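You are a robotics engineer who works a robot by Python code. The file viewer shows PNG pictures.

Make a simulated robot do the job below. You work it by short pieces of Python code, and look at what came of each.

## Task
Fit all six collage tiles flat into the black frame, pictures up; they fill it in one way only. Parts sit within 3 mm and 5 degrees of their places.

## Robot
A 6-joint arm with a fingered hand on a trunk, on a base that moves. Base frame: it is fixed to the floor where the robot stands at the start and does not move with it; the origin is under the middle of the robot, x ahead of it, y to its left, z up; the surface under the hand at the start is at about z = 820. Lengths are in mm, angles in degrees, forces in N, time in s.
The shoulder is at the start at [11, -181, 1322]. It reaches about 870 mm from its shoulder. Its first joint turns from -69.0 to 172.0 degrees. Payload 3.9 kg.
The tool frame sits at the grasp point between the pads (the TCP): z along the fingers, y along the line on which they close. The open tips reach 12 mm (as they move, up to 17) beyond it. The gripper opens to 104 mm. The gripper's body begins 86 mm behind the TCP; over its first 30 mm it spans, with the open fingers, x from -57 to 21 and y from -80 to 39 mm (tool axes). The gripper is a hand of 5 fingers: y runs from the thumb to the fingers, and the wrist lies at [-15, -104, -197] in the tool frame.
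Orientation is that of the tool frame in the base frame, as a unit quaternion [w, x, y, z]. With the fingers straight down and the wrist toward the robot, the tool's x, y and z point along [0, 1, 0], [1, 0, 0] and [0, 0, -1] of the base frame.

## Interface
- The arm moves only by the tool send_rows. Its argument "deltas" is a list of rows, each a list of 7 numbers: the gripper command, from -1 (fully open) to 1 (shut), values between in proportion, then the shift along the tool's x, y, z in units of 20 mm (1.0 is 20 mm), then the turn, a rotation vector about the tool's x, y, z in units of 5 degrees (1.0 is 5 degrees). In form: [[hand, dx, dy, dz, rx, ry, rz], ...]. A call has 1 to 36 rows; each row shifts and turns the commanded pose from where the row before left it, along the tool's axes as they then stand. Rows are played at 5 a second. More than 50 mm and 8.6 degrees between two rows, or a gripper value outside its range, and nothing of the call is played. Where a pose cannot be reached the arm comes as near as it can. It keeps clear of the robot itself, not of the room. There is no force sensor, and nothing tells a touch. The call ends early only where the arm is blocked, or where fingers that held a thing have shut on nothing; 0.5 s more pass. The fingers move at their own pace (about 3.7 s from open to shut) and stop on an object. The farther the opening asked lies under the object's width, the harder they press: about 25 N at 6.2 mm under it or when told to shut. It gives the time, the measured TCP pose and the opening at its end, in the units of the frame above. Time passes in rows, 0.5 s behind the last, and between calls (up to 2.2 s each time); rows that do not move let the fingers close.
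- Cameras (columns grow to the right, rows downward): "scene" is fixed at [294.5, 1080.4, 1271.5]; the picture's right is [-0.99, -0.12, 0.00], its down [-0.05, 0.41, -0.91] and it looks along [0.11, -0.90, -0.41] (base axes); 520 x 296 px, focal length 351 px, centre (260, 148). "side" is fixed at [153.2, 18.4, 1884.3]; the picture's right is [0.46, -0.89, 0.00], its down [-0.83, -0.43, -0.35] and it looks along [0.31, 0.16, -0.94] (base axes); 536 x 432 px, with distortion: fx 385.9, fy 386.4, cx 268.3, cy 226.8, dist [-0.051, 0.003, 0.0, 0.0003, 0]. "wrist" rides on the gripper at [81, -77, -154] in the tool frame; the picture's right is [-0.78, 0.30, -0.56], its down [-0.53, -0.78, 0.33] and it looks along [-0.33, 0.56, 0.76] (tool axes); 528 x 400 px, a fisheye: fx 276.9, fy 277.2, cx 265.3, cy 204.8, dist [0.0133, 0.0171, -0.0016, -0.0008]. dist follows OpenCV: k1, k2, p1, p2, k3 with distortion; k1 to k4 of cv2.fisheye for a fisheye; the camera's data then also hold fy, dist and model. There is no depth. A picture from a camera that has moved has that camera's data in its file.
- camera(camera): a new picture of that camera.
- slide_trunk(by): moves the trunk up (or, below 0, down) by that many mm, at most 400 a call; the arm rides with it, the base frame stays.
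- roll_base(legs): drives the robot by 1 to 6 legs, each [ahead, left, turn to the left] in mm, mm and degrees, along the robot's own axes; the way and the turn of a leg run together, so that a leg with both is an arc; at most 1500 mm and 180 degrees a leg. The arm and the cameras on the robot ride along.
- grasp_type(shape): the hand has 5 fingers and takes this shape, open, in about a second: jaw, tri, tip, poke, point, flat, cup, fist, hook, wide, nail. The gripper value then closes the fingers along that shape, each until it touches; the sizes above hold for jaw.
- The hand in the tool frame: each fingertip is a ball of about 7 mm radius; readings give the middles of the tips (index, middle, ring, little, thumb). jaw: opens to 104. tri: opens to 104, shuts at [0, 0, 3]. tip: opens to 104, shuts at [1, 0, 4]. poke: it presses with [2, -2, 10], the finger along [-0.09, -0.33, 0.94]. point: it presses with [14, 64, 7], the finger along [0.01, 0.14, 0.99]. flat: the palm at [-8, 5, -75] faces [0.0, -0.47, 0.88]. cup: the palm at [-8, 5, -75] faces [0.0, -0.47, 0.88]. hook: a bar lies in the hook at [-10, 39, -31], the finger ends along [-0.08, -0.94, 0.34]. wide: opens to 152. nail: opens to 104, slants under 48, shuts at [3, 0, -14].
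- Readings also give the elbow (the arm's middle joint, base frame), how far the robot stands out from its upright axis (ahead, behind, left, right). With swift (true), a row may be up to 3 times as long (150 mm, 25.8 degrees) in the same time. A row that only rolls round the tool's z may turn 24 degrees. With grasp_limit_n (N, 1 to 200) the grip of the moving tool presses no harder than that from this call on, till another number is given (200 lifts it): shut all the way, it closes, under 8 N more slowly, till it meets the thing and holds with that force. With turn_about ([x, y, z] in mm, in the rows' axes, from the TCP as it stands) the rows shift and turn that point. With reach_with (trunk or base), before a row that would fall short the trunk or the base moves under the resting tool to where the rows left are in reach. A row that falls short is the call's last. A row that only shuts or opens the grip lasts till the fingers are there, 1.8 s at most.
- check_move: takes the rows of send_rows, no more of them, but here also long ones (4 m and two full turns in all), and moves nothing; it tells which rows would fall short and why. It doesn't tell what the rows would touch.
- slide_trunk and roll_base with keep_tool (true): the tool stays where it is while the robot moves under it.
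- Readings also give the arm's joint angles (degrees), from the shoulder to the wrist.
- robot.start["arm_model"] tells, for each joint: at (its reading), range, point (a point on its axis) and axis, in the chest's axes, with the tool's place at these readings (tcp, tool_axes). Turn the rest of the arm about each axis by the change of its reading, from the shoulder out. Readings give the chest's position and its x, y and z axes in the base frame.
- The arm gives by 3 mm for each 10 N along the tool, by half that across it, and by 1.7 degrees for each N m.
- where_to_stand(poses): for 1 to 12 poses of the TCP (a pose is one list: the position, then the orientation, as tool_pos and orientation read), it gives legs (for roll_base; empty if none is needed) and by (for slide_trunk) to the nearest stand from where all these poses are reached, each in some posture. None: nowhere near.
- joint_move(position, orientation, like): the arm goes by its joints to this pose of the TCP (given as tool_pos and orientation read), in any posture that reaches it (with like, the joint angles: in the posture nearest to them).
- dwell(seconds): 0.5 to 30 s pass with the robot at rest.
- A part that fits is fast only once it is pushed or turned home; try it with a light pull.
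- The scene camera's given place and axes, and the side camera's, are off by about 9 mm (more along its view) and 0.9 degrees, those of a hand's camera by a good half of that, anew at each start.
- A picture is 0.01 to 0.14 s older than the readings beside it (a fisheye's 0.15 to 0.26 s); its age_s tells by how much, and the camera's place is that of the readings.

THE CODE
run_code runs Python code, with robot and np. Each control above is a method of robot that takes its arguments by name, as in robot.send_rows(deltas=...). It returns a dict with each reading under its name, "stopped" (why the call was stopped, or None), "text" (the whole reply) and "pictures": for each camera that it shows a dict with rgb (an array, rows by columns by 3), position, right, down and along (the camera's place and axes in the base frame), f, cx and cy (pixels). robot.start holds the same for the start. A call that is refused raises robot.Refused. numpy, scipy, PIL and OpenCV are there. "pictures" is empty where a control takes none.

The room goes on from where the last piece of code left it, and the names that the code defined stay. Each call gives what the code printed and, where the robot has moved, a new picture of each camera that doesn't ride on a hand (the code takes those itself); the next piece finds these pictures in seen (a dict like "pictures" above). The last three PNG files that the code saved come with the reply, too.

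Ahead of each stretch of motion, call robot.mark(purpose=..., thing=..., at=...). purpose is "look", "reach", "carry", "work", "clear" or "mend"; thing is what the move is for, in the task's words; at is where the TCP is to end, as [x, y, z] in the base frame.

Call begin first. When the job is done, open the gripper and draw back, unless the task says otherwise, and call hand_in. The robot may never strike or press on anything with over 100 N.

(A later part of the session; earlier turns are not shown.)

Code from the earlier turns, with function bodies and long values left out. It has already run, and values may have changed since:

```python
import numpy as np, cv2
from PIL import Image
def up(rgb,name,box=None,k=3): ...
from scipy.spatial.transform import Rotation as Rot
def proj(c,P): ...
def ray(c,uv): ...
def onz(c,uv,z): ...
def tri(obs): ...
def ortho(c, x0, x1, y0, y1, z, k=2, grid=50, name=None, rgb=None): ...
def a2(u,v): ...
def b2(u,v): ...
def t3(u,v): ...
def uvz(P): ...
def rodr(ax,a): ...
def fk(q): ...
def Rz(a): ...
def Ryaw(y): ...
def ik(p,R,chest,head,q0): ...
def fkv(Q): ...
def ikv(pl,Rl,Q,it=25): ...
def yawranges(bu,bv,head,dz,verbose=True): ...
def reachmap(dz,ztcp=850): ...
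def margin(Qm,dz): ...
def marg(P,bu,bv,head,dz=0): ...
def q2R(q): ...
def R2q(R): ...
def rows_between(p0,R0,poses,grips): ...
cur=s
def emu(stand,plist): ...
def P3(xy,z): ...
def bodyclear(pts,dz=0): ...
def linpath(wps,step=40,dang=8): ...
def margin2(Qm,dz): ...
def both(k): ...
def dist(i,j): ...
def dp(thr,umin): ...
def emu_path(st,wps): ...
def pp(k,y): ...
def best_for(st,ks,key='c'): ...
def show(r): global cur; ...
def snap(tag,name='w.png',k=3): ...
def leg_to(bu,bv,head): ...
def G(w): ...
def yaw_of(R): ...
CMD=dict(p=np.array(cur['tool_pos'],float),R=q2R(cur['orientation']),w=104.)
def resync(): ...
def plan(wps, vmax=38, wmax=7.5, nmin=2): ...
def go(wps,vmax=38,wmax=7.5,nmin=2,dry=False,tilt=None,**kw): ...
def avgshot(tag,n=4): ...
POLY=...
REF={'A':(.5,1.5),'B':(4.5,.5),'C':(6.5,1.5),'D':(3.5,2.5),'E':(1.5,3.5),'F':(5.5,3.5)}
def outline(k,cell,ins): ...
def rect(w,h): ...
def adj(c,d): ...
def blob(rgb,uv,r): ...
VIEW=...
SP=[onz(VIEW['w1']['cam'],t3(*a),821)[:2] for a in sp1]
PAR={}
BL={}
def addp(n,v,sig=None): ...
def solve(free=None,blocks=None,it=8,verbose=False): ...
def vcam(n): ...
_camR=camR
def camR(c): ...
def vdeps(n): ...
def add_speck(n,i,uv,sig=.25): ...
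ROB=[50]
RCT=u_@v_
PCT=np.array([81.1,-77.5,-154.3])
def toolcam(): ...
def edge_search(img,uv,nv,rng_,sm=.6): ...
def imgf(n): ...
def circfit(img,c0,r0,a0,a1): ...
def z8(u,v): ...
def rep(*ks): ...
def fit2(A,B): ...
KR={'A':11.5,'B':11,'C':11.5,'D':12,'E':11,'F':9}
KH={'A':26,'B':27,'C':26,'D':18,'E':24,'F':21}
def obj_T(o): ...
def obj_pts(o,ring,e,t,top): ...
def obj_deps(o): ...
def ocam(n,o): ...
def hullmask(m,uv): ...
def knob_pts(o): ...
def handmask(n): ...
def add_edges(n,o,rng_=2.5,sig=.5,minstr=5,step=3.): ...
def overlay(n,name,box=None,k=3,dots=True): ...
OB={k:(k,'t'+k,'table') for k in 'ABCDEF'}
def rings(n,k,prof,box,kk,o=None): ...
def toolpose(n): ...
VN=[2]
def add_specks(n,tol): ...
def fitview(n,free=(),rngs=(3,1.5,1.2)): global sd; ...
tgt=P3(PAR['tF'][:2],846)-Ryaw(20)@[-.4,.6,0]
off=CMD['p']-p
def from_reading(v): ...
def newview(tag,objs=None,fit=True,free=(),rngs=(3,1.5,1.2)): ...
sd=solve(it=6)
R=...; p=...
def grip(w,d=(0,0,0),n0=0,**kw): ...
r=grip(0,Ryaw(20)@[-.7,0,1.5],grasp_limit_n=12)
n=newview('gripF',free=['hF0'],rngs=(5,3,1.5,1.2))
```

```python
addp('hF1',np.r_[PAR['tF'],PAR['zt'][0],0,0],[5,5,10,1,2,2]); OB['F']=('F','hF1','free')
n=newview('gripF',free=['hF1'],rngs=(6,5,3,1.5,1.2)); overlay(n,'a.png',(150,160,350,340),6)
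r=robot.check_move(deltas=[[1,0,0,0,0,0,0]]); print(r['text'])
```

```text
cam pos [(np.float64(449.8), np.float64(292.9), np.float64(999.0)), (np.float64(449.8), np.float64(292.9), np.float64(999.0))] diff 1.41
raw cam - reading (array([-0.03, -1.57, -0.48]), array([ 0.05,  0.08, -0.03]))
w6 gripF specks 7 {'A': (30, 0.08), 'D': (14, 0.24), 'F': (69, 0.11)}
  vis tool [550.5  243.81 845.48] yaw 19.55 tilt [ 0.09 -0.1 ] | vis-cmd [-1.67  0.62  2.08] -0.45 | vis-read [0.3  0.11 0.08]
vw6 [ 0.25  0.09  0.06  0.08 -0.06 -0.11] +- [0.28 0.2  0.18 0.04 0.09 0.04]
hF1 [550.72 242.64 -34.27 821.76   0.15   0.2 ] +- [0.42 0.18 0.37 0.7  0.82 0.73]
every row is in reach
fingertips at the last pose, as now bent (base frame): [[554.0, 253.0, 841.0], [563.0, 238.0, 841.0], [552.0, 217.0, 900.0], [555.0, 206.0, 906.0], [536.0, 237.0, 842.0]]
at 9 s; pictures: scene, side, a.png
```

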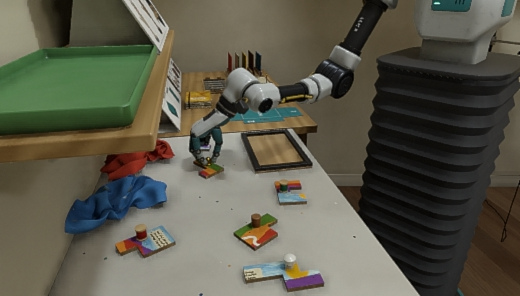

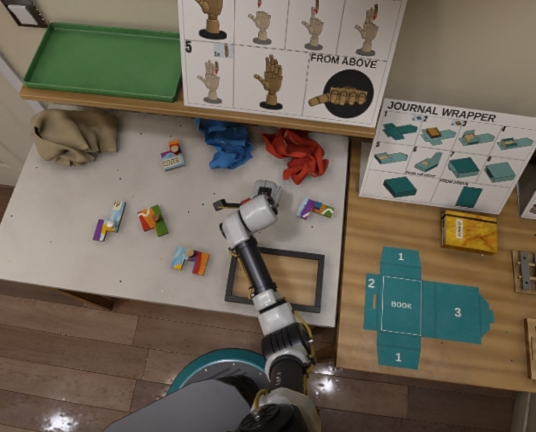

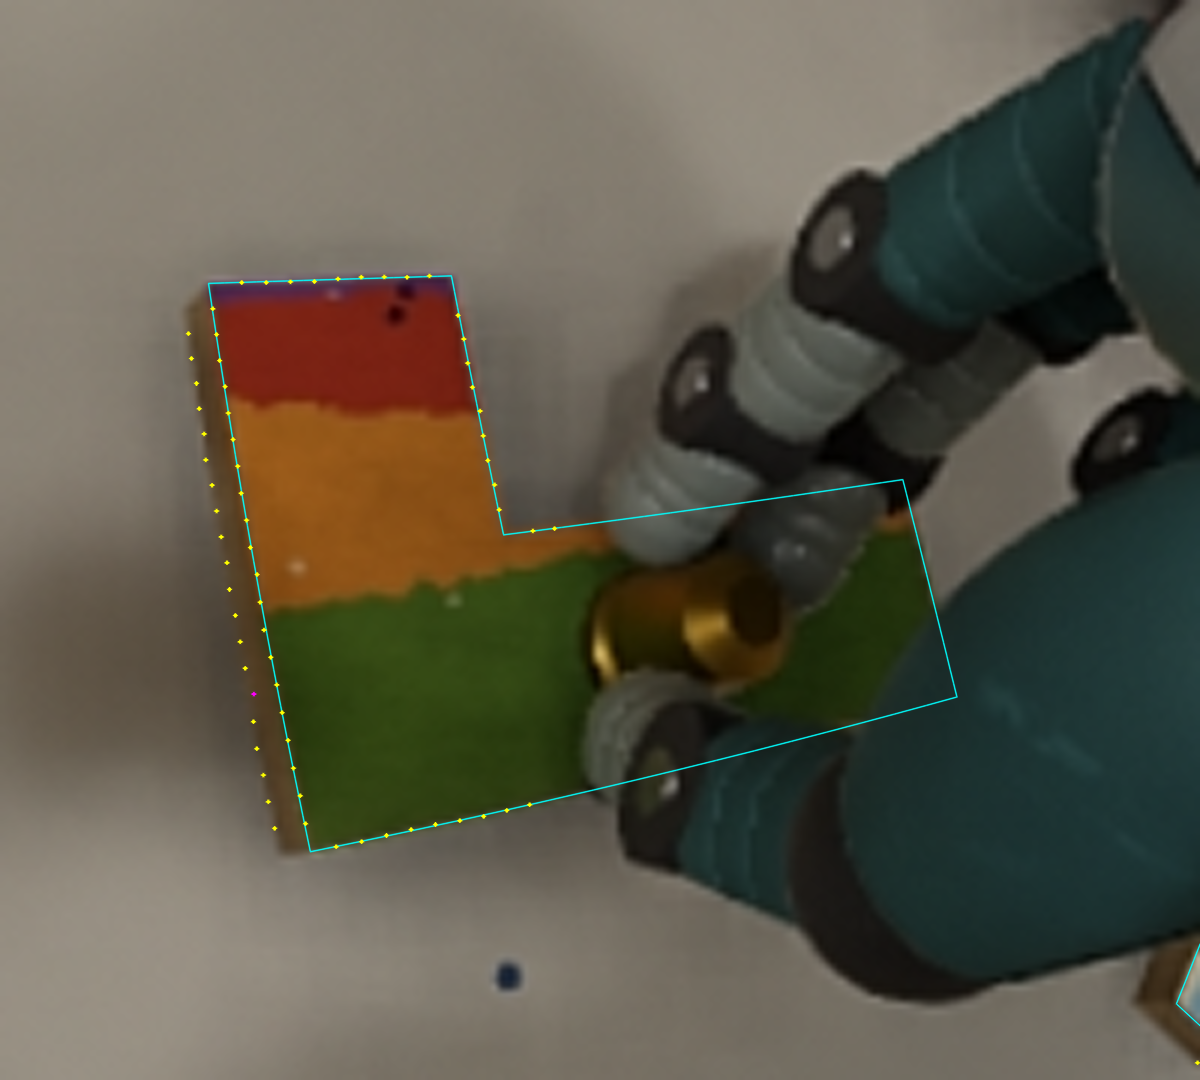

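```python
def slot(k,d=(0,0)):
    f=PAR['fr']; loc=np.array([(REF[k][0]-3.5)*32+d[0],(2-REF[k][1])*32+d[1]]); return f[:2]+Rz(f[2])[:2,:2]@loc,f[2]
def wrap(a): return (a+180)%360-180
def dev(k,pn=None):
    x=PAR[pn or OB[k][1]]; p,th=slot(k); return np.r_[Rz(-th)[:2,:2]@(x[:2]-p),wrap(x[2]-th)].round(2)
def cmd_for(k,n,z,d=(0,0),turn=None,dth=0):
    # commanded pose that takes the held tile (as seen in view n) to its slot, with its underside at z
    x=PAR[OB[k][1]]; p,R=toolpose(n); cp,cR=VIEW[n]['cmd']; tp,th=slot(k,d); dy=wrap(th+dth-x[2])
    pn=P3(tp,z)+Rz(dy)@(p-x[[0,1,3]]); return pn+(cp-p),yaw_of(cR)+dy
zt=PAR['zt'][0]
pt,yt=cmd_for('F',n,zt+21,(-3,3)); print(pt,yt)
p0=CMD['p'].copy()
robot.mark(purpose='carry',thing='green L collage tile',at=[float(a) for a in (pt-[0,0,16]).round()])
r=go([(p0+[0,0,16],20,0),(p0+(pt-p0)*.25+[0,0,35],20+(yt-20)*.25,0),(p0+(pt-p0)*.85+[0,0,20],20+(yt-20)*.9,0),(pt,yt,0)],vmax=30,wmax=6)
print(r['fingertips'])
HN=[10]
def heldview(k,nprev,tag,rngs=(5,3,1.5,1.2),free=(),sig=(2,2,4,.4,1.5,1.5)):
    x=PAR[OB[k][1]]; p,R=toolpose(nprev); Ro,po=obj_T(OB[k]); Rl=R.T@Ro; pl=R.T@(po-p)
    n=newview(tag,fit=False); p2,R2=toolpose(n); Rn=R2@Rl; pn=p2+R2@pl
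    y=np.degrees(np.arctan2(Rn[1,0]-Rn[0,1],Rn[0,0]+Rn[1,1])); tl=np.degrees(Rot.from_matrix(Rn@Rz(-y)).as_rotvec())
    HN[0]+=1; nm='h%s%d'%(k,HN[0]); addp(nm,[pn[0],pn[1],y,pn[2],tl[0],tl[1]],sig); OB[k]=(k,nm,'free'); VIEW[n]['objs']=list(OB.values())
    if FILT[0]: VIEW[n]['filt']=FILT[0](n)
    fitview(n,[nm]+list(free),rngs); info(k,n); return n
FILT=[None]
def info(k,n):
    o=[o for o in VIEW[n]['objs'] if o[0]==k][0]; x=PAR[o[1]]; p,R=toolpose(n); Ro,po=obj_T(o); Rl=R.T@Ro
    print('  tile',k,'dev',dev(k,o[1]),'above table %.2f'%(po[2]-PAR['zt'][0]),'| in tool',(R.T@(po-p)).round(2),'yaw %.2f'%wrap(x[2]-yaw_of(R)),'normal',np.degrees(Rl[:2,2]).round(2))
n=heldview('F',n,'F over'); overlay(n,'a.png',None,3)
```

```text
[363.35577666  41.26322781 864.39494579] -15.94984214023842
t 12.5 pos [360.7, 39.7, 865.2] yaw -15.85 zaxis [-0.0016 -0.0012 -1.    ] w 7.5 stopped None base [-78.3, 68.5, 53.6] q [-28.0, 13.9, 0.0, 125.0, -23.9, -87.6, 76.4] chestz 1322.2
12 rows; cmd [363.36  41.26 864.39] err [-2.66 -1.56  0.81]
[[8.6, 7.0, 4.2], [-9.8, 10.9, 4.1], [-25.7, -5.0, -65.7], [-37.0, -6.4, -71.3], [-0.5, -11.2, 2.7]]
cam pos [(np.float64(308.3), np.float64(139.1), np.float64(1019.6)), (np.float64(308.3), np.float64(139.1), np.float64(1019.6))] diff 1.09
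raw cam - reading (array([ 0.01, -0.01,  0.25]), array([-0.03, -0.06,  0.04]))
w7 F over specks 4 {'D': (86, 0.12), 'F': (59, 0.16), 'fr': (269, 0.19)}
  vis tool [358.98  40.2  865.39] yaw -16.10 tilt [ 0.16 -0.04] | vis-cmd [-4.38 -1.06  1.  ] -0.15 | vis-read [-1.72  0.5   0.19]
vw7 [-1.71  0.6   0.13  0.06 -0.18 -0.29] +- [0.13 0.27 0.12 0.05 0.03 0.03]
hF11 [357.62  37.9  -73.37 841.44   0.72   0.94] +- [0.31 0.25 0.47 0.38 0.65 0.99]
  tile F dev [-1.47 -1.33 -3.15] above table 19.68 | in tool [-2.59 -0.73 23.95] yaw -57.28 normal [-0.42  1.26]
at 12 s; pictures: scene, side, a.png
```

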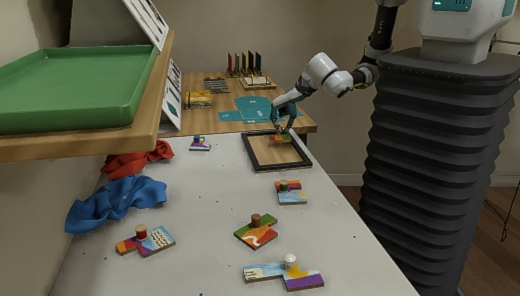

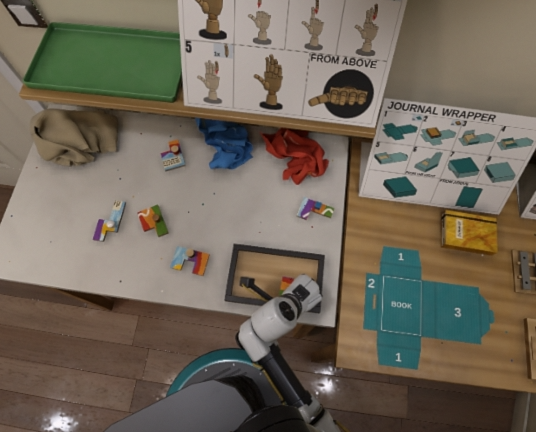

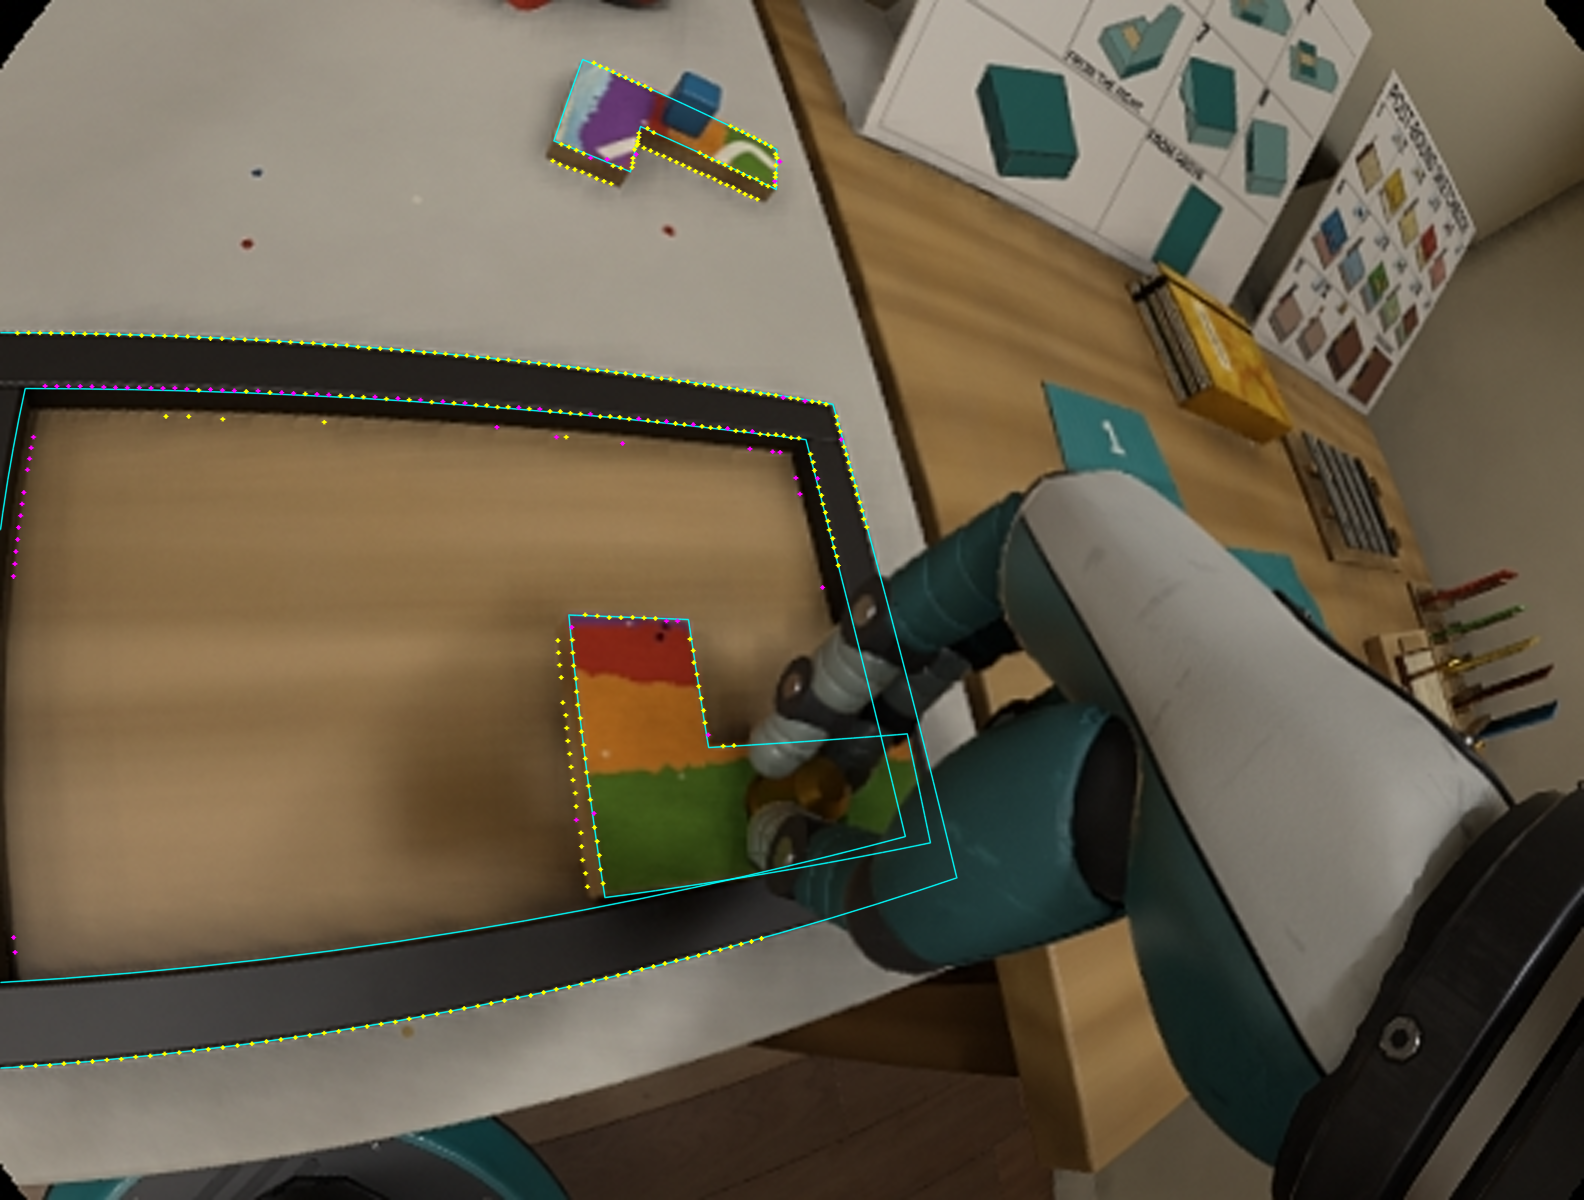

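```python
n=heldview('F',n,'F over2',rngs=(2,1.5,1.2))
def gam(n,name,box,k,g_=.5):
    im=imgf(n)[box[1]:box[3],box[0]:box[2]]; im=np.clip(cv2.resize(im,None,fx=k,fy=k,interpolation=cv2.INTER_CUBIC),0,255); Image.fromarray((255*(im/255)**g_).astype(np.uint8)).save(name)
gam(n,'a.png',(0,100,330,400),5); gam(n,'b.png',(220,115,310,215),12); gam(n,'c.png',(170,190,330,330),8,.65)
```

```text
cam pos [(np.float64(308.3), np.float64(139.1), np.float64(1019.6)), (np.float64(308.3), np.float64(139.1), np.float64(1019.6))] diff 5.18
raw cam - reading (array([ 0.01, -0.01,  0.25]), array([-0.03, -0.06,  0.04]))
w8 F over2 specks 4 {'D': (85, 0.12), 'F': (59, 0.13), 'fr': (258, 0.19)}
  vis tool [359.03  40.11 865.35] yaw -16.09 tilt [ 0.16 -0.03] | vis-cmd [-4.33 -1.15  0.96] -0.14 | vis-read [-1.67  0.41  0.15]
vw8 [-1.68  0.49  0.1   0.07 -0.19 -0.28] +- [0.13 0.27 0.12 0.05 0.03 0.03]
hF12 [357.58  37.81 -73.69 841.26   0.69   1.58] +- [0.31 0.25 0.47 0.38 0.63 0.97]
  tile F dev [-1.39 -1.39 -3.47] above table 19.50 | in tool [-2.62 -0.82 24.09] yaw -57.60 normal [-0.21  1.87]
at 12 s; pictures: a.png, b.png, c.png
```

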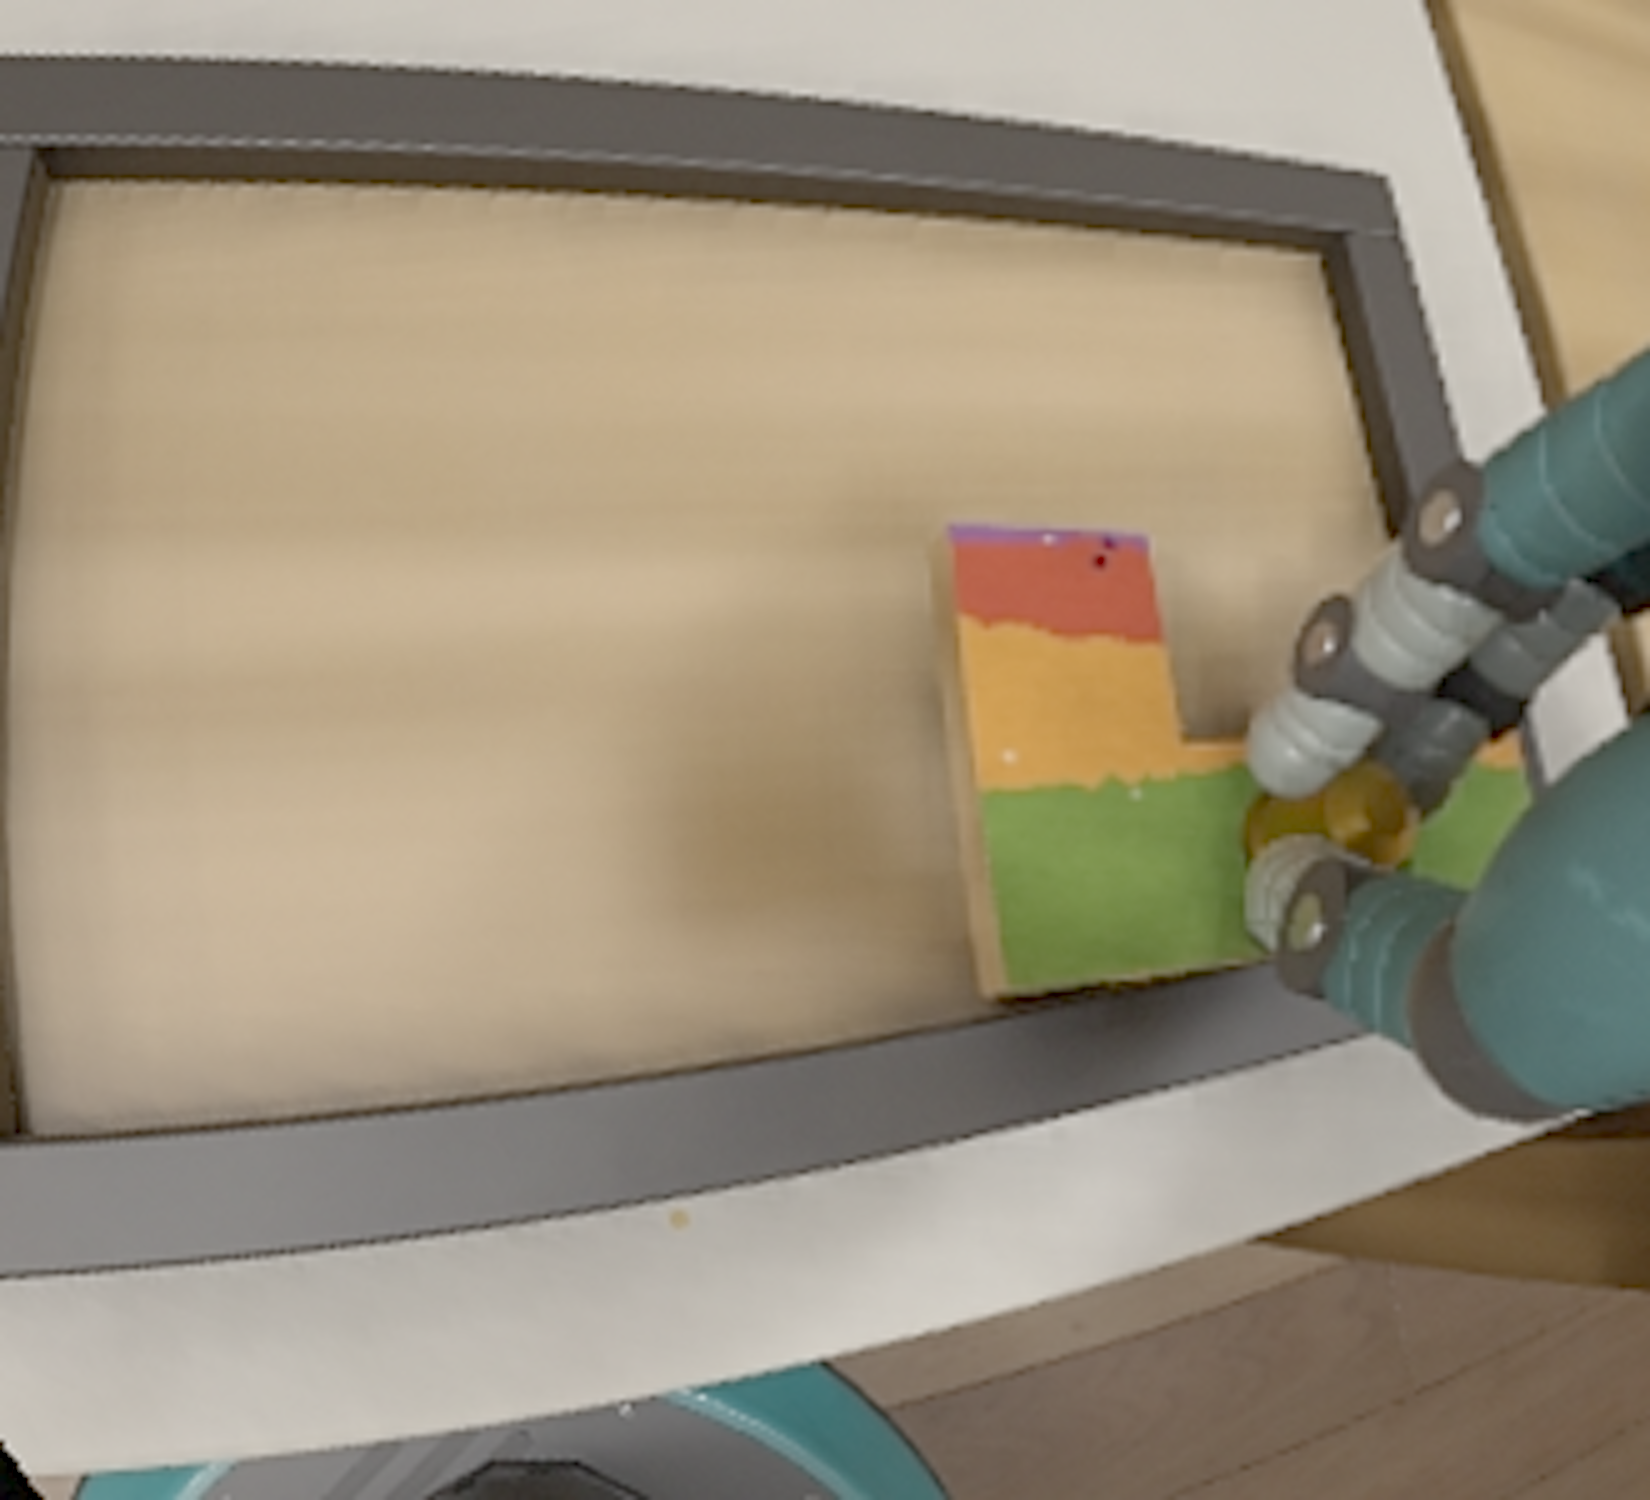

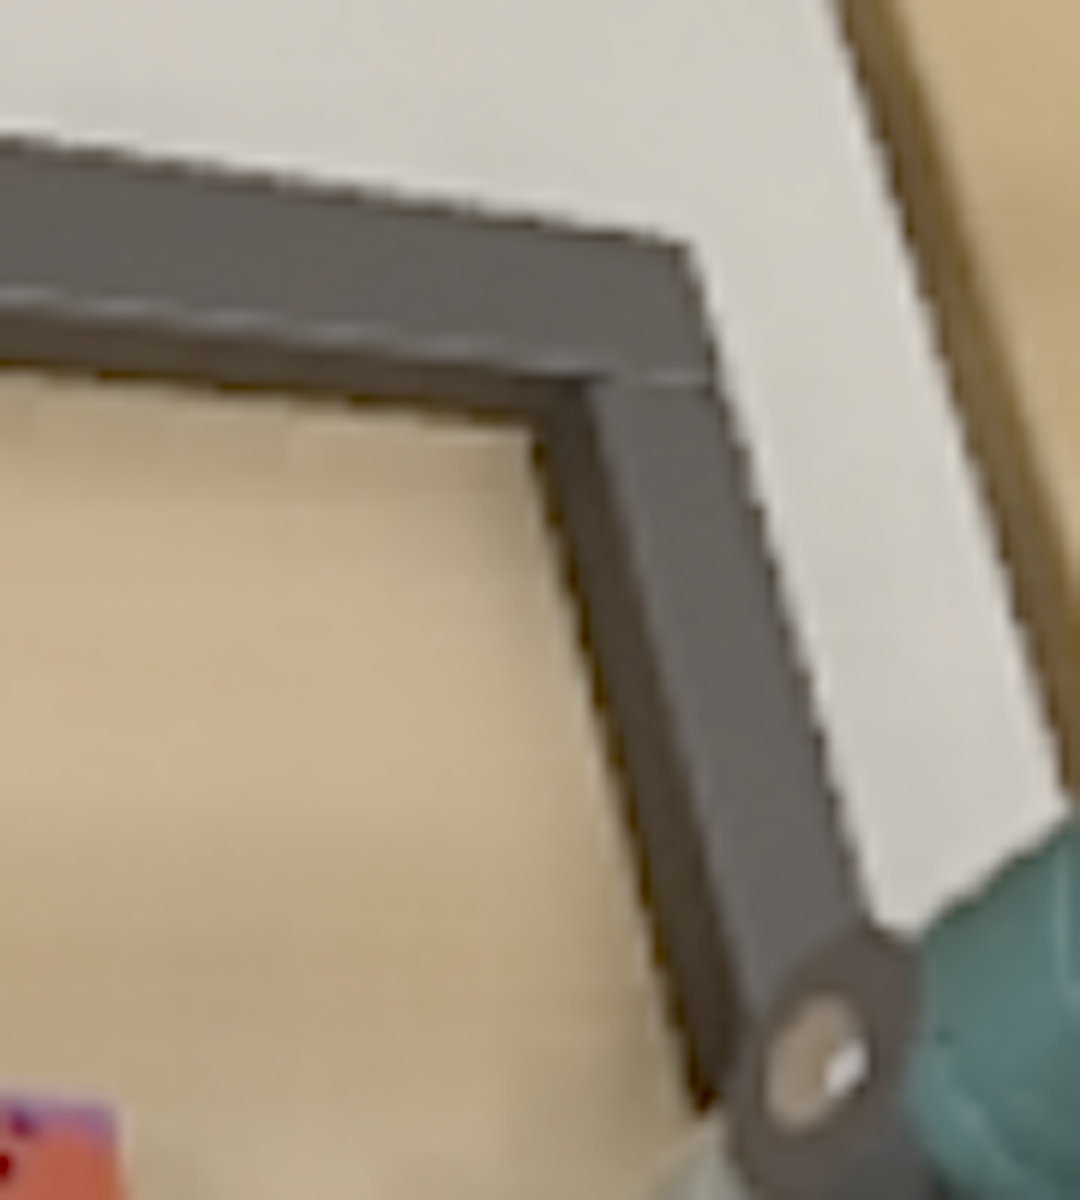

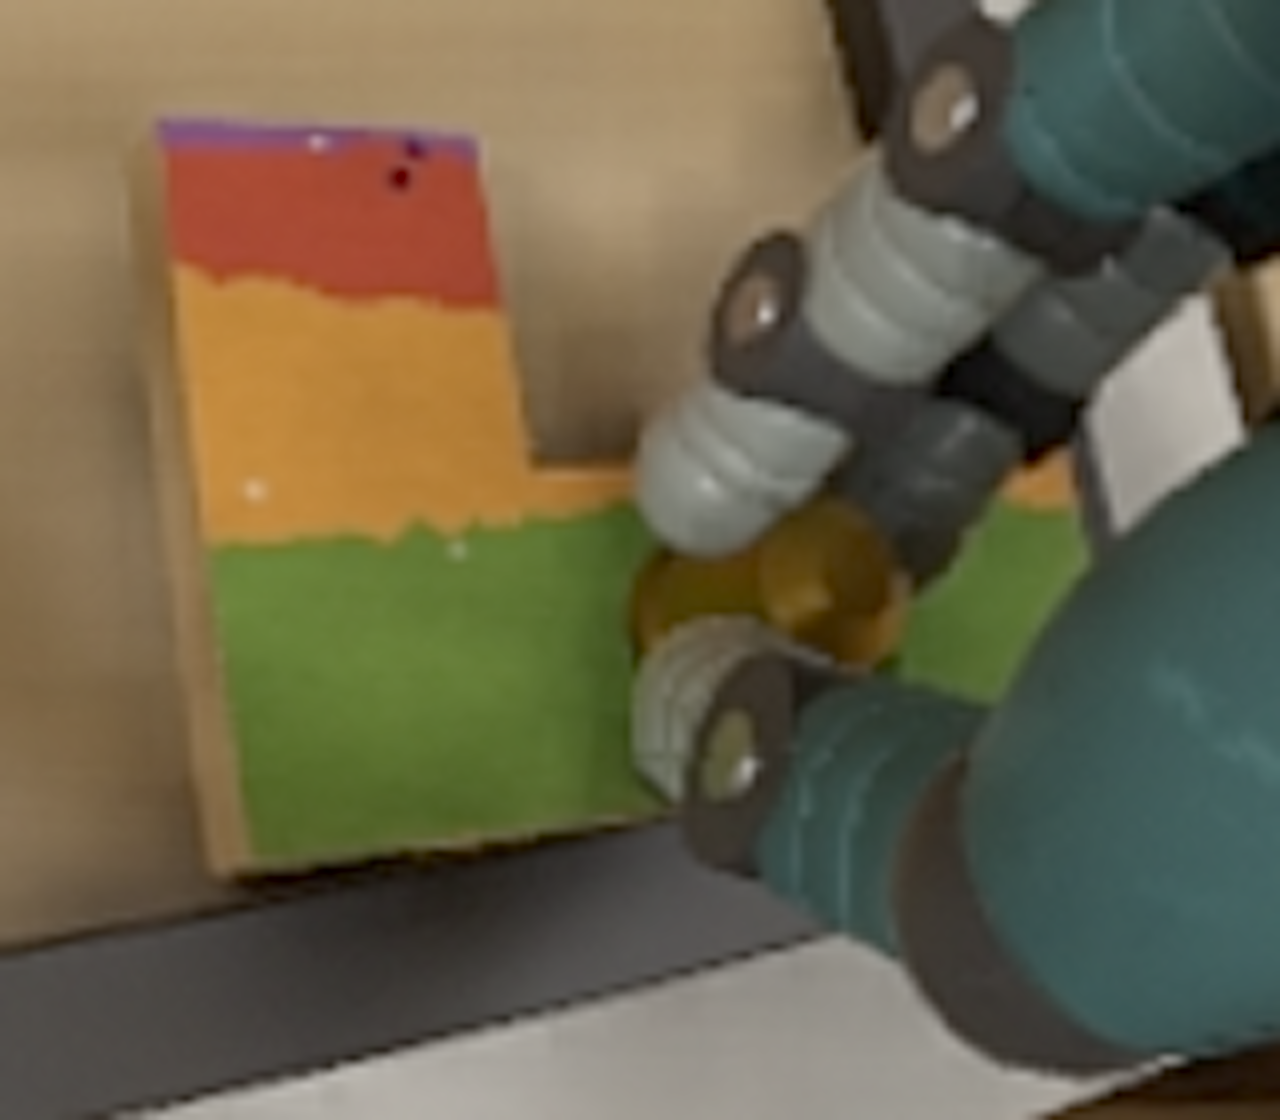

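```python
def occl(n,o):
    v=VIEW[n]; m=handmask(n)
    for o2 in v['objs']:
        if o2[0]=='fr': continue
        hullmask(m,proj(ocam(n,o2),knob_pts(o2)))
        if o2!=o and (o2[2]=='free' or (o[0]=='fr' and o2[2]=='frame')):
            ne=len(POLY[o2[0]]); e=np.repeat(np.arange(ne),8); t=np.tile(np.arange(8)/8,ne)
            for top in (0,.5,1): cv2.fillPoly(m,[np.round(proj(ocam(n,o2),obj_pts(o2,e*0,e,t,e*0+top))).astype(np.int32)],1)
    if 'mask' in v: m|=v['mask']
    return cv2.dilate(m,np.ones((5,5),np.uint8))
def sdist(o,P):
    R,p=obj_T(o); L=((P-p)@R)[:,:2]
    if o[0]=='fr': return np.max(np.abs(L)-PAR['fin']/2,1)
    O=outline(o[0],32,.4)[0].astype(np.float32); return np.array([cv2.pointPolygonTest(O,(float(a),float(b)),True) for a,b in L])
def add_edges(n,o,rng_=2.5,sig=.5,minstr=5,step=3.):
    v=VIEW[n]; c=ocam(n,o); k=o[0]; m=occl(n,o); S=[]; R,p=obj_T(o); H,W=m.shape
    others=[o2 for o2 in v['objs'] if o2!=o and (o2[2]=='frame' or o2[0]=='fr')]
    inframe=k!='fr' and o[2]!='table' and np.linalg.norm(p[:2]-PAR['fr'][:2])<130
    ztop=PAR['zt'][0]+PAR['fh'][0]
    for ring in ((0,1) if k=='fr' else (0,)):
        O,N=rect(*(PAR['fin']+2*ring*PAR['frim'][0])) if k=='fr' else outline(k,32,.5)
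        if k=='fr' and ring==0: N=-N
        for e in range(len(O)):
            if (k,ring,e) in v.get('skip',()): continue
            L=np.linalg.norm(O[(e+1)%len(O)]-O[e]); t=np.arange(3,L-2.9,step)/L; E=np.full(len(t),e); RI=np.full(len(t),ring)
            Pt=obj_pts(o,RI,E,t,E*0+1);Pb=obj_pts(o,RI,E,t,E*0); ut=proj(c,Pt);ub=proj(c,Pb)
            d=proj(c,obj_pts(o,RI,E,t+.01,E*0+1))-ut; d/=np.linalg.norm(d,axis=1,keepdims=True); nv=np.c_[-d[:,1],d[:,0]]
            Nw=R@np.r_[N[e],0]; vis=(c['position']-Pt)@Nw>0; wd=np.abs(((ut-ub)*nv).sum(1))
            if k=='fr': opts=((1,ut,~vis),(0,ub,vis&(ring==0)))
            else: opts=((1,ut,~vis|(wd>3.5)),(0,ub,vis&(wd>3.)))
            for top,uv,ok in opts:
                ok=ok&(uv[:,0]>3)&(uv[:,0]<W-4)&(uv[:,1]>3)&(uv[:,1]<H-4)&(((Pt-c['position'])@camR(c)[2])>0)
                if v['kind']=='wrist': ok&=np.hypot(uv[:,0]-265,uv[:,1]-205)<305
                ok[ok]&=m[uv[ok,1].round().astype(int),uv[ok,0].round().astype(int)]==0
                if inframe and top==0 and ok.any() and Pb[:,2].min()<ztop:
                    Q=Pb+(c['position']-Pb)*((ztop-Pb[:,2])/(c['position'][2]-Pb[:,2]))[:,None]
                    for o2 in others: ok&=sdist(o2,Q)<-2
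                if ok.sum()<2: continue
                q,st=edge_search(imgf(n),uv[ok],nv[ok],rng_); g_=st>(minstr if top or k=='fr' or not inframe else 12)
                S.append(np.c_[RI[ok],E[ok],t[ok],np.full(ok.sum(),top),q,nv[ok]][g_])
    BL.pop(('e',n,k),None);BL.pop(('x',n,k),None)
    if S:
        S=np.concatenate(S); v.setdefault('S',{})[k]=S
        if len(S): BL['e',n,k]=(vdeps(n)+obj_deps(o),lambda:((proj(ocam(n,o),obj_pts(o,S[:,0].astype(int),S[:,1].astype(int),S[:,2],S[:,3]))-S[:,4:6])*S[:,6:8]).sum(1),sig,.4)
    if k in TEX and o[2]!='table':
        Lp,Ld=TEX[k]; uv=proj(c,tex_pts(o,Lp)); d=proj(c,tex_pts(o,Lp+Ld))-uv; d/=np.linalg.norm(d,axis=1,keepdims=True); nv=np.c_[-d[:,1],d[:,0]]
        ok=(uv[:,0]>3)&(uv[:,0]<W-4)&(uv[:,1]>3)&(uv[:,1]<H-4); ok[ok]&=m[uv[ok,1].round().astype(int),uv[ok,0].round().astype(int)]==0
        if ok.sum()>3:
            q,st=edge_search(imgf(n),uv[ok],nv[ok],rng_); g_=st>6; Lq=Lp[ok][g_];qq=q[g_];nq=nv[ok][g_]; v.setdefault('X',{})[k]=qq
            BL['x',n,k]=(vdeps(n)+obj_deps(o),lambda:((proj(ocam(n,o),tex_pts(o,Lq))-qq)*nq).sum(1),sig,.4)
def tex_pts(o,L): R,p=obj_T(o); return np.c_[L,np.full(len(L),PAR['th'][0])]@R.T+p
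TEX={}
def make_tex(k,n):
    o=[o for o in VIEW[n]['objs'] if o[0]==k][0]; c=vcam(n); m=occl(n,o); im=cv2.GaussianBlur(imgf(n),(0,0),1.0)
    gx=cv2.Sobel(im,cv2.CV_32F,1,0)/8;gy=cv2.Sobel(im,cv2.CV_32F,0,1)/8; a=(gx*gx).sum(2);b=(gx*gy).sum(2);d=(gy*gy).sum(2); ang=.5*np.arctan2(2*b,a-d); mag=np.sqrt(a+d)
    yy,xx=np.nonzero((mag>9)&(m==0)); uv=np.c_[xx,yy].astype(float); R,p=obj_T(o); z=p[2]+PAR['th'][0]
    P=onz(c,uv,z); near=np.linalg.norm(P[:,:2]-p[:2],axis=1)<100; uv=uv[near];P=P[near]; uv=uv[sdist(o,P)>2.5]
    an=ang[uv[:,1].astype(int),uv[:,0].astype(int)]; nv=np.c_[np.cos(an),np.sin(an)]; q,st=edge_search(imgf(n),uv,nv,1.2)
    ok=(np.linalg.norm(q-uv,axis=1)<.45)&(st>12); q=q[ok];nv=nv[ok]
    if len(q)>260: ix=np.random.default_rng(0).choice(len(q),260,replace=False); q=q[ix];nv=nv[ix]
    L=((onz(c,q,z)-p)@R)[:,:2]; D=((onz(c,q+np.c_[-nv[:,1],nv[:,0]],z)-p)@R)[:,:2]-L; TEX[k]=(L,D); print('tex',k,len(L))
_ov=overlay
def overlay(n,name,box=None,k=3,dots=True):
    _ov(n,name,box,k,dots); im=np.array(Image.open(name)); box=box or (0,0)
    for o in VIEW[n]['objs']:
        if dots and ('x',n,o[0]) in BL:
            for u,r in zip(np.round(((VIEW[n]['X'][o[0]]-box[:2]+.5)*k-.5)*16).astype(int),BL['x',n,o[0]][1]()): cv2.circle(im,tuple(u.tolist()),16,(255,255,255) if abs(r)<.5 else (255,0,255),-1,cv2.LINE_AA,4)
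    Image.fromarray(im).save(name)
def dropview(n):
    for b in [b for b in BL if b[1]==n]: del BL[b]
    del VIEW[n]; del PAR['v'+n]
for a in ('w3','w5','w7'): dropview(a)
addp('fb',6.5,2)
def newspeck(n,uv):
    SP.append(onz(vcam(n),uv,PAR['zt'][0])[:2]); addp('sp%d'%(len(SP)-1),SP[-1])
newspeck('w8',t3(407,1031))
for rg in (3,1.5,1.2):
    for a in VIEW:
        for o in VIEW[a]['objs']: add_edges(a,o,rg if a=='w8' else 1.2,sig=.5 if a[0]=='w' else 1.2,step=3 if a[0]=='w' else 6)
    sd=solve(it=4)
add_specks('w8',2)
make_tex('F','w2')
for a in ('w6','w8'): fitview(a,[VIEW[a]['objs'][5][1]],(1.5,1.2))
sd=solve(it=4)
rep('he','zt','th','ins','fin','frim','fh','fb','fr',*['v'+n for n in VIEW if n[0]=='w']); info('F','w6');info('F','w8'); overlay('w8','a.png',(0,0,400,400),4)
```

```text
tex F 101
w6 gripF specks 7 {'A': (30, 0.07), 'D': (14, 0.17), 'F': (70, 0.12)}
  vis tool [550.48 243.89 845.41] yaw 19.61 tilt [ 0.06 -0.11] | vis-cmd [-1.69  0.7   2.01] -0.39 | vis-read [0.28 0.19 0.01]
vw6 [ 0.25  0.09  0.03  0.07 -0.03 -0.06] +- [0.28 0.2  0.18 0.04 0.09 0.04]
hF1 [551.04 242.55 -33.93 821.1    0.6   -0.05] +- [0.26 0.15 0.21 0.52 0.58 0.5 ]
w8 F over2 specks 4 {'D': (87, 0.12), 'F': (54, 0.13), 'fr': (299, 0.09)}
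  vis tool [360.15  39.66 865.69] yaw -16.00 tilt [-0.   -0.11] | vis-cmd [-3.2 -1.6  1.3] -0.05 | vis-read [-0.55 -0.04  0.49]
vw8 [-0.29  0.17  0.45 -0.01 -0.03 -0.19] +- [0.13 0.24 0.11 0.05 0.03 0.03]
hF12 [358.76  37.03 -73.62 841.28   0.49   1.96] +- [0.23 0.21 0.21 0.36 0.48 0.46]
he [-0.26 -3.07  2.2   0.47 -0.37  0.24] +- [0.5  0.47 0.78 0.1  0.08 0.09]
zt [821.61] +- [0.69]
th [8.93] +- [0.09]
ins [0.41] +- [0.04]
fin [224.46 128.98] +- [0.42 0.23]
frim [15.92] +- [0.07]
fh [15.75] +- [0.31]
fb [6.58] +- [0.33]
fr [383.43 112.98 -70.04] +- [0.61 0.56 0.11]
vw0 [ 0.09 -0.    0.05  0.01 -0.04 -0.04] +- [0.48 0.48 0.49 0.08 0.1  0.11]
vw1 [-0.44  0.07  0.26  0.02  0.03 -0.04] +- [0.41 0.41 0.35 0.07 0.07 0.06]
vw2 [ 0.52 -0.45 -1.2  -0.07  0.03  0.29] +- [0.35 0.3  0.29 0.06 0.09 0.07]
vw4 [-0.08  0.2   0.46 -0.01  0.01 -0.06] +- [0.34 0.3  0.29 0.07 0.1  0.07]
vw6 [ 0.26  0.09  0.04  0.07 -0.03 -0.06] +- [0.35 0.31 0.29 0.07 0.1  0.07]
vw8 [-0.3   0.13  0.44 -0.02 -0.03 -0.19] +- [0.42 0.43 0.34 0.08 0.09 0.07]
  tile F dev [-128.63  249.72   36.12] above table -0.33 | in tool [-1.31 -0.   24.15] yaw -53.53 normal [-0.73 -0.26]
  tile F dev [-1.06 -1.12 -3.56] above table 19.70 | in tool [-2.8  -0.65 24.38] yaw -57.61 normal [-0.14  1.96]
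at 12 s; pictures: a.png
```

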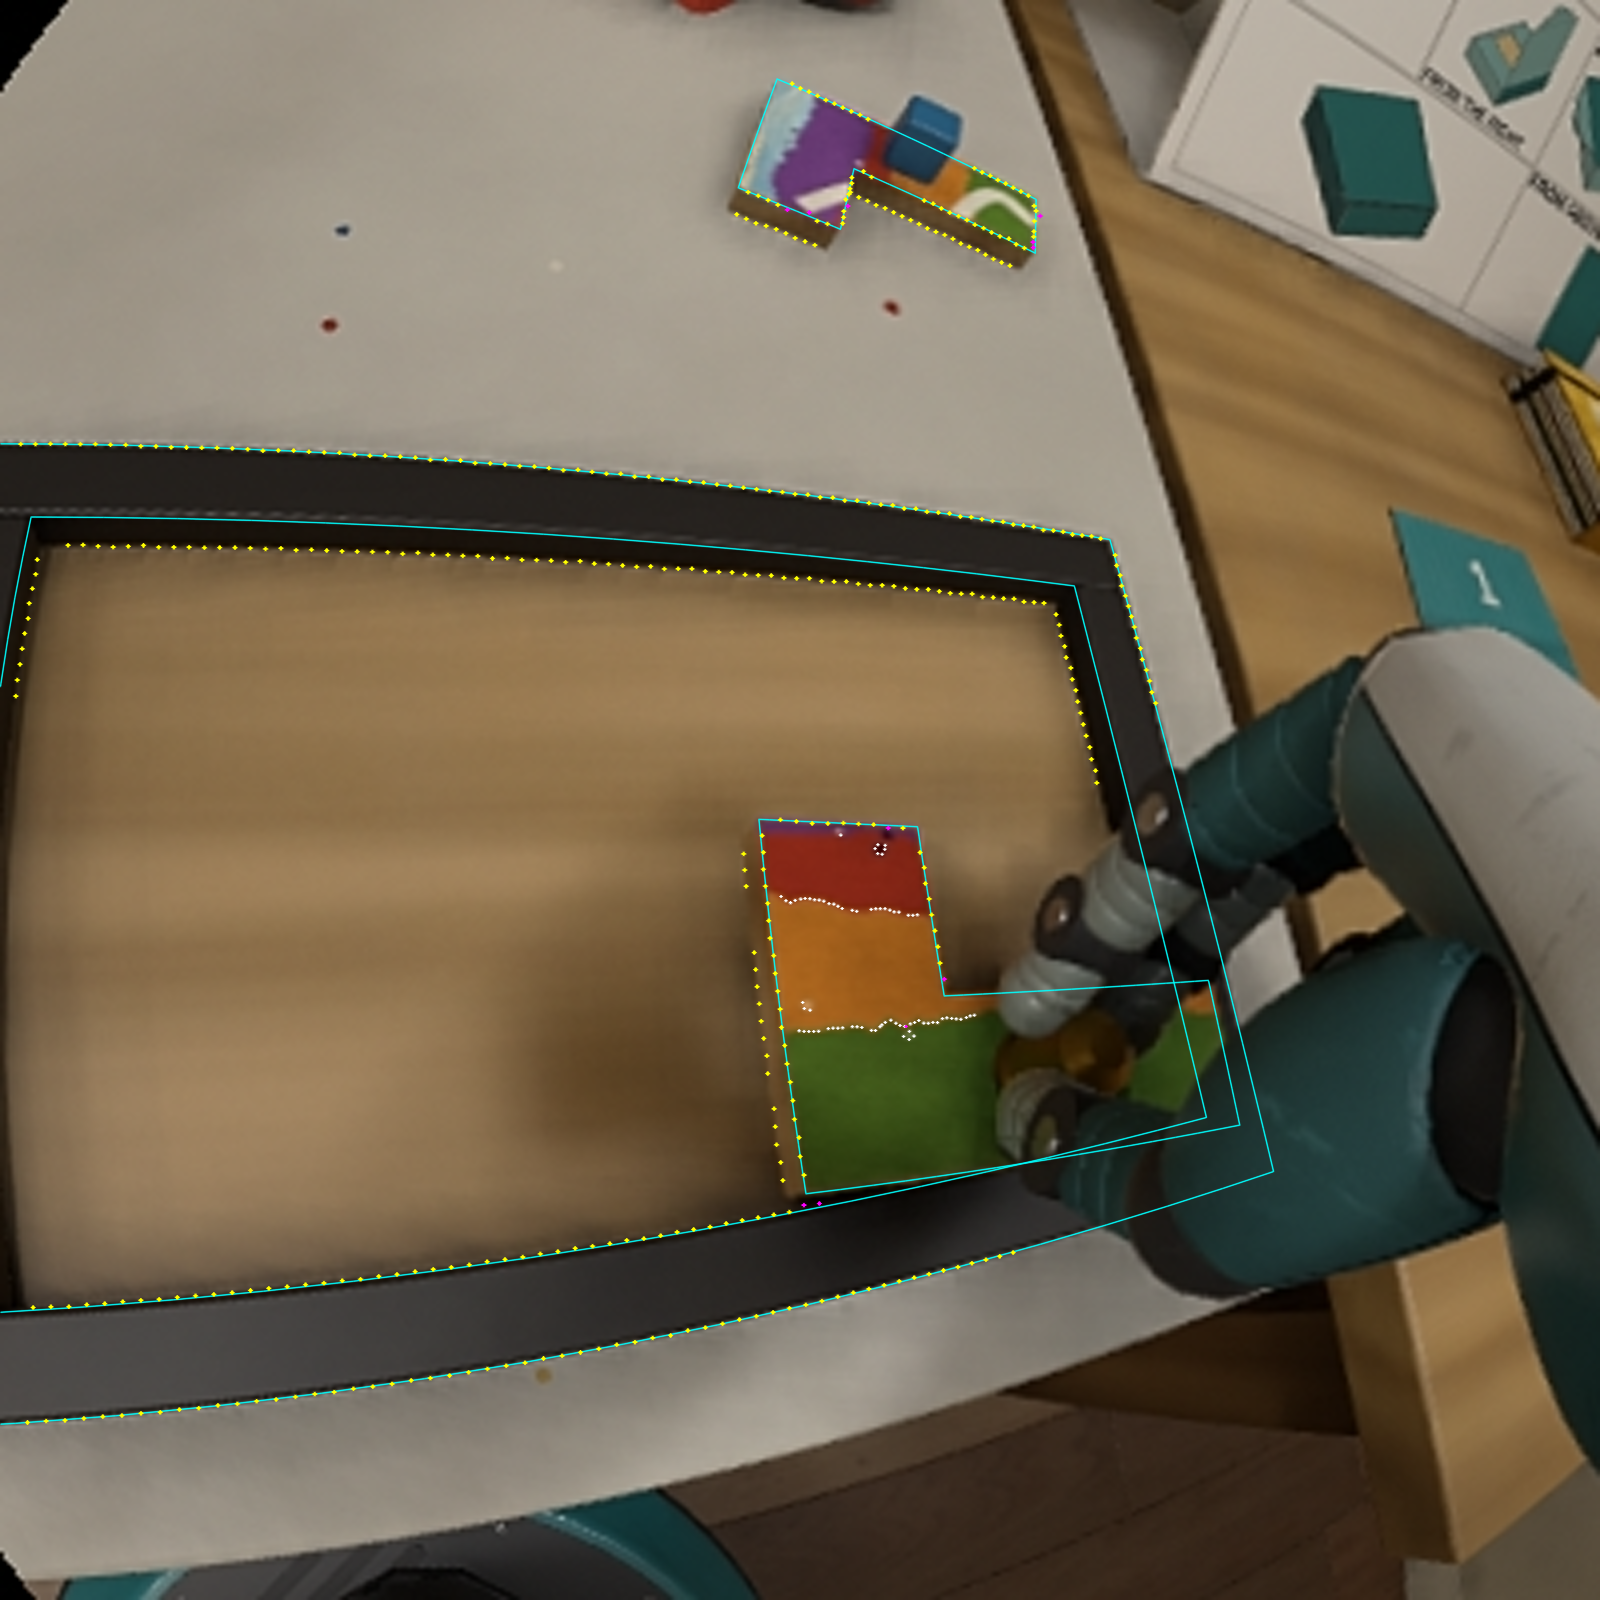

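```python
def cmd6(k,n,h,d=(0,0),dth=0,level=1.):
    o=[o for o in VIEW[n]['objs'] if o[0]==k][0]; Ro,po=obj_T(o); x=PAR[o[1]]; p,R=toolpose(n); cp,cR=VIEW[n]['cmd']; tp,th=slot(k,d)
    Rt=Rot.from_rotvec((1-level)*np.radians([x[4],x[5],0])).as_matrix()@Rz(th+dth); D=Rt@Ro.T
    return P3(tp,PAR['zt'][0]+h)+D@(p-po)+(cp-p),D@cR
from scipy.spatial.transform import Slerp
def fine(poses,ns,w=None,**kw):
    P=[];p0,R0=CMD['p'],CMD['R']
    for (p,R),n_ in zip(poses,ns):
        sl=Slerp([0,1],Rot.from_matrix([R0,R]))
        P+=[(p0+(p-p0)*i/n_,sl(i/n_).as_matrix()) for i in range(1,n_+1)]; p0,R0=p,R
    w=CMD['w'] if w is None else w
    rows=rows_between(CMD['p'],CMD['R'],P,[G(w)]*len(P)); txt=robot.check_move(deltas=rows)['text'].split('\n')[0]
    if not txt.startswith('every row'): print(txt); return None
    r=robot.send_rows(deltas=rows,**kw); CMD.update(p=P[-1][0].copy(),R=P[-1][1],w=w); show(r); print(r['fingertips']); return r
fb=PAR['fb'][0]
r=fine([cmd6('F','w8',19,(-2.5,2.5)),cmd6('F','w8',12,(-2.2,2.2)),cmd6('F','w8',fb+2,(-.8,.8))],[2,2,2])
n=heldview('F','w8','F low'); overlay(n,'a.png',(0,0,400,400),4)
```

```text
t 14.0 pos [361.7, 41.9, 854.5] yaw -12.50 zaxis [ 0.0303 -0.009  -0.9995] w 7.2 stopped None base [-78.3, 68.5, 53.6] q [-29.3, 12.9, 0.0, 123.0, -26.3, -81.9, 75.0] chestz 1322.2
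[[7.2, 5.9, 3.7], [-9.8, 10.9, 4.1], [-25.0, -3.6, -65.3], [-37.0, -6.4, -71.3], [-0.5, -12.9, 2.8]]
cam pos [(np.float64(299.3), np.float64(138.5), np.float64(1006.9)), (np.float64(299.3), np.float64(138.5), np.float64(1006.9))] diff 6.42
raw cam - reading (array([ 0.69, -0.45,  0.77]), array([ 0.05, -0.04,  0.14]))
w9 F low specks 4 {'D': (85, 0.14), 'F': (45, 0.17), 'fr': (293, 0.12)}
  vis tool [362.81  41.81 854.62] yaw -12.53 tilt [ 1.78 -0.46] | vis-cmd [-1.48 -0.13  1.34] -0.15 | vis-read [ 1.11 -0.09  0.12]
vw9 [ 1.4   0.09  0.13  0.    0.   -0.17] +- [0.11 0.22 0.12 0.04 0.03 0.03]
hF13 [362.24  38.79 -69.32 830.17  -0.37   0.16] +- [0.24 0.22 0.21 0.36 0.52 0.46]
  tile F dev [-1.5   2.75  0.71] above table 8.56 | in tool [-3.05 -0.69 24.44] yaw -56.79 normal [0.33 1.92]
at 14 s; pictures: scene, side, a.png
```

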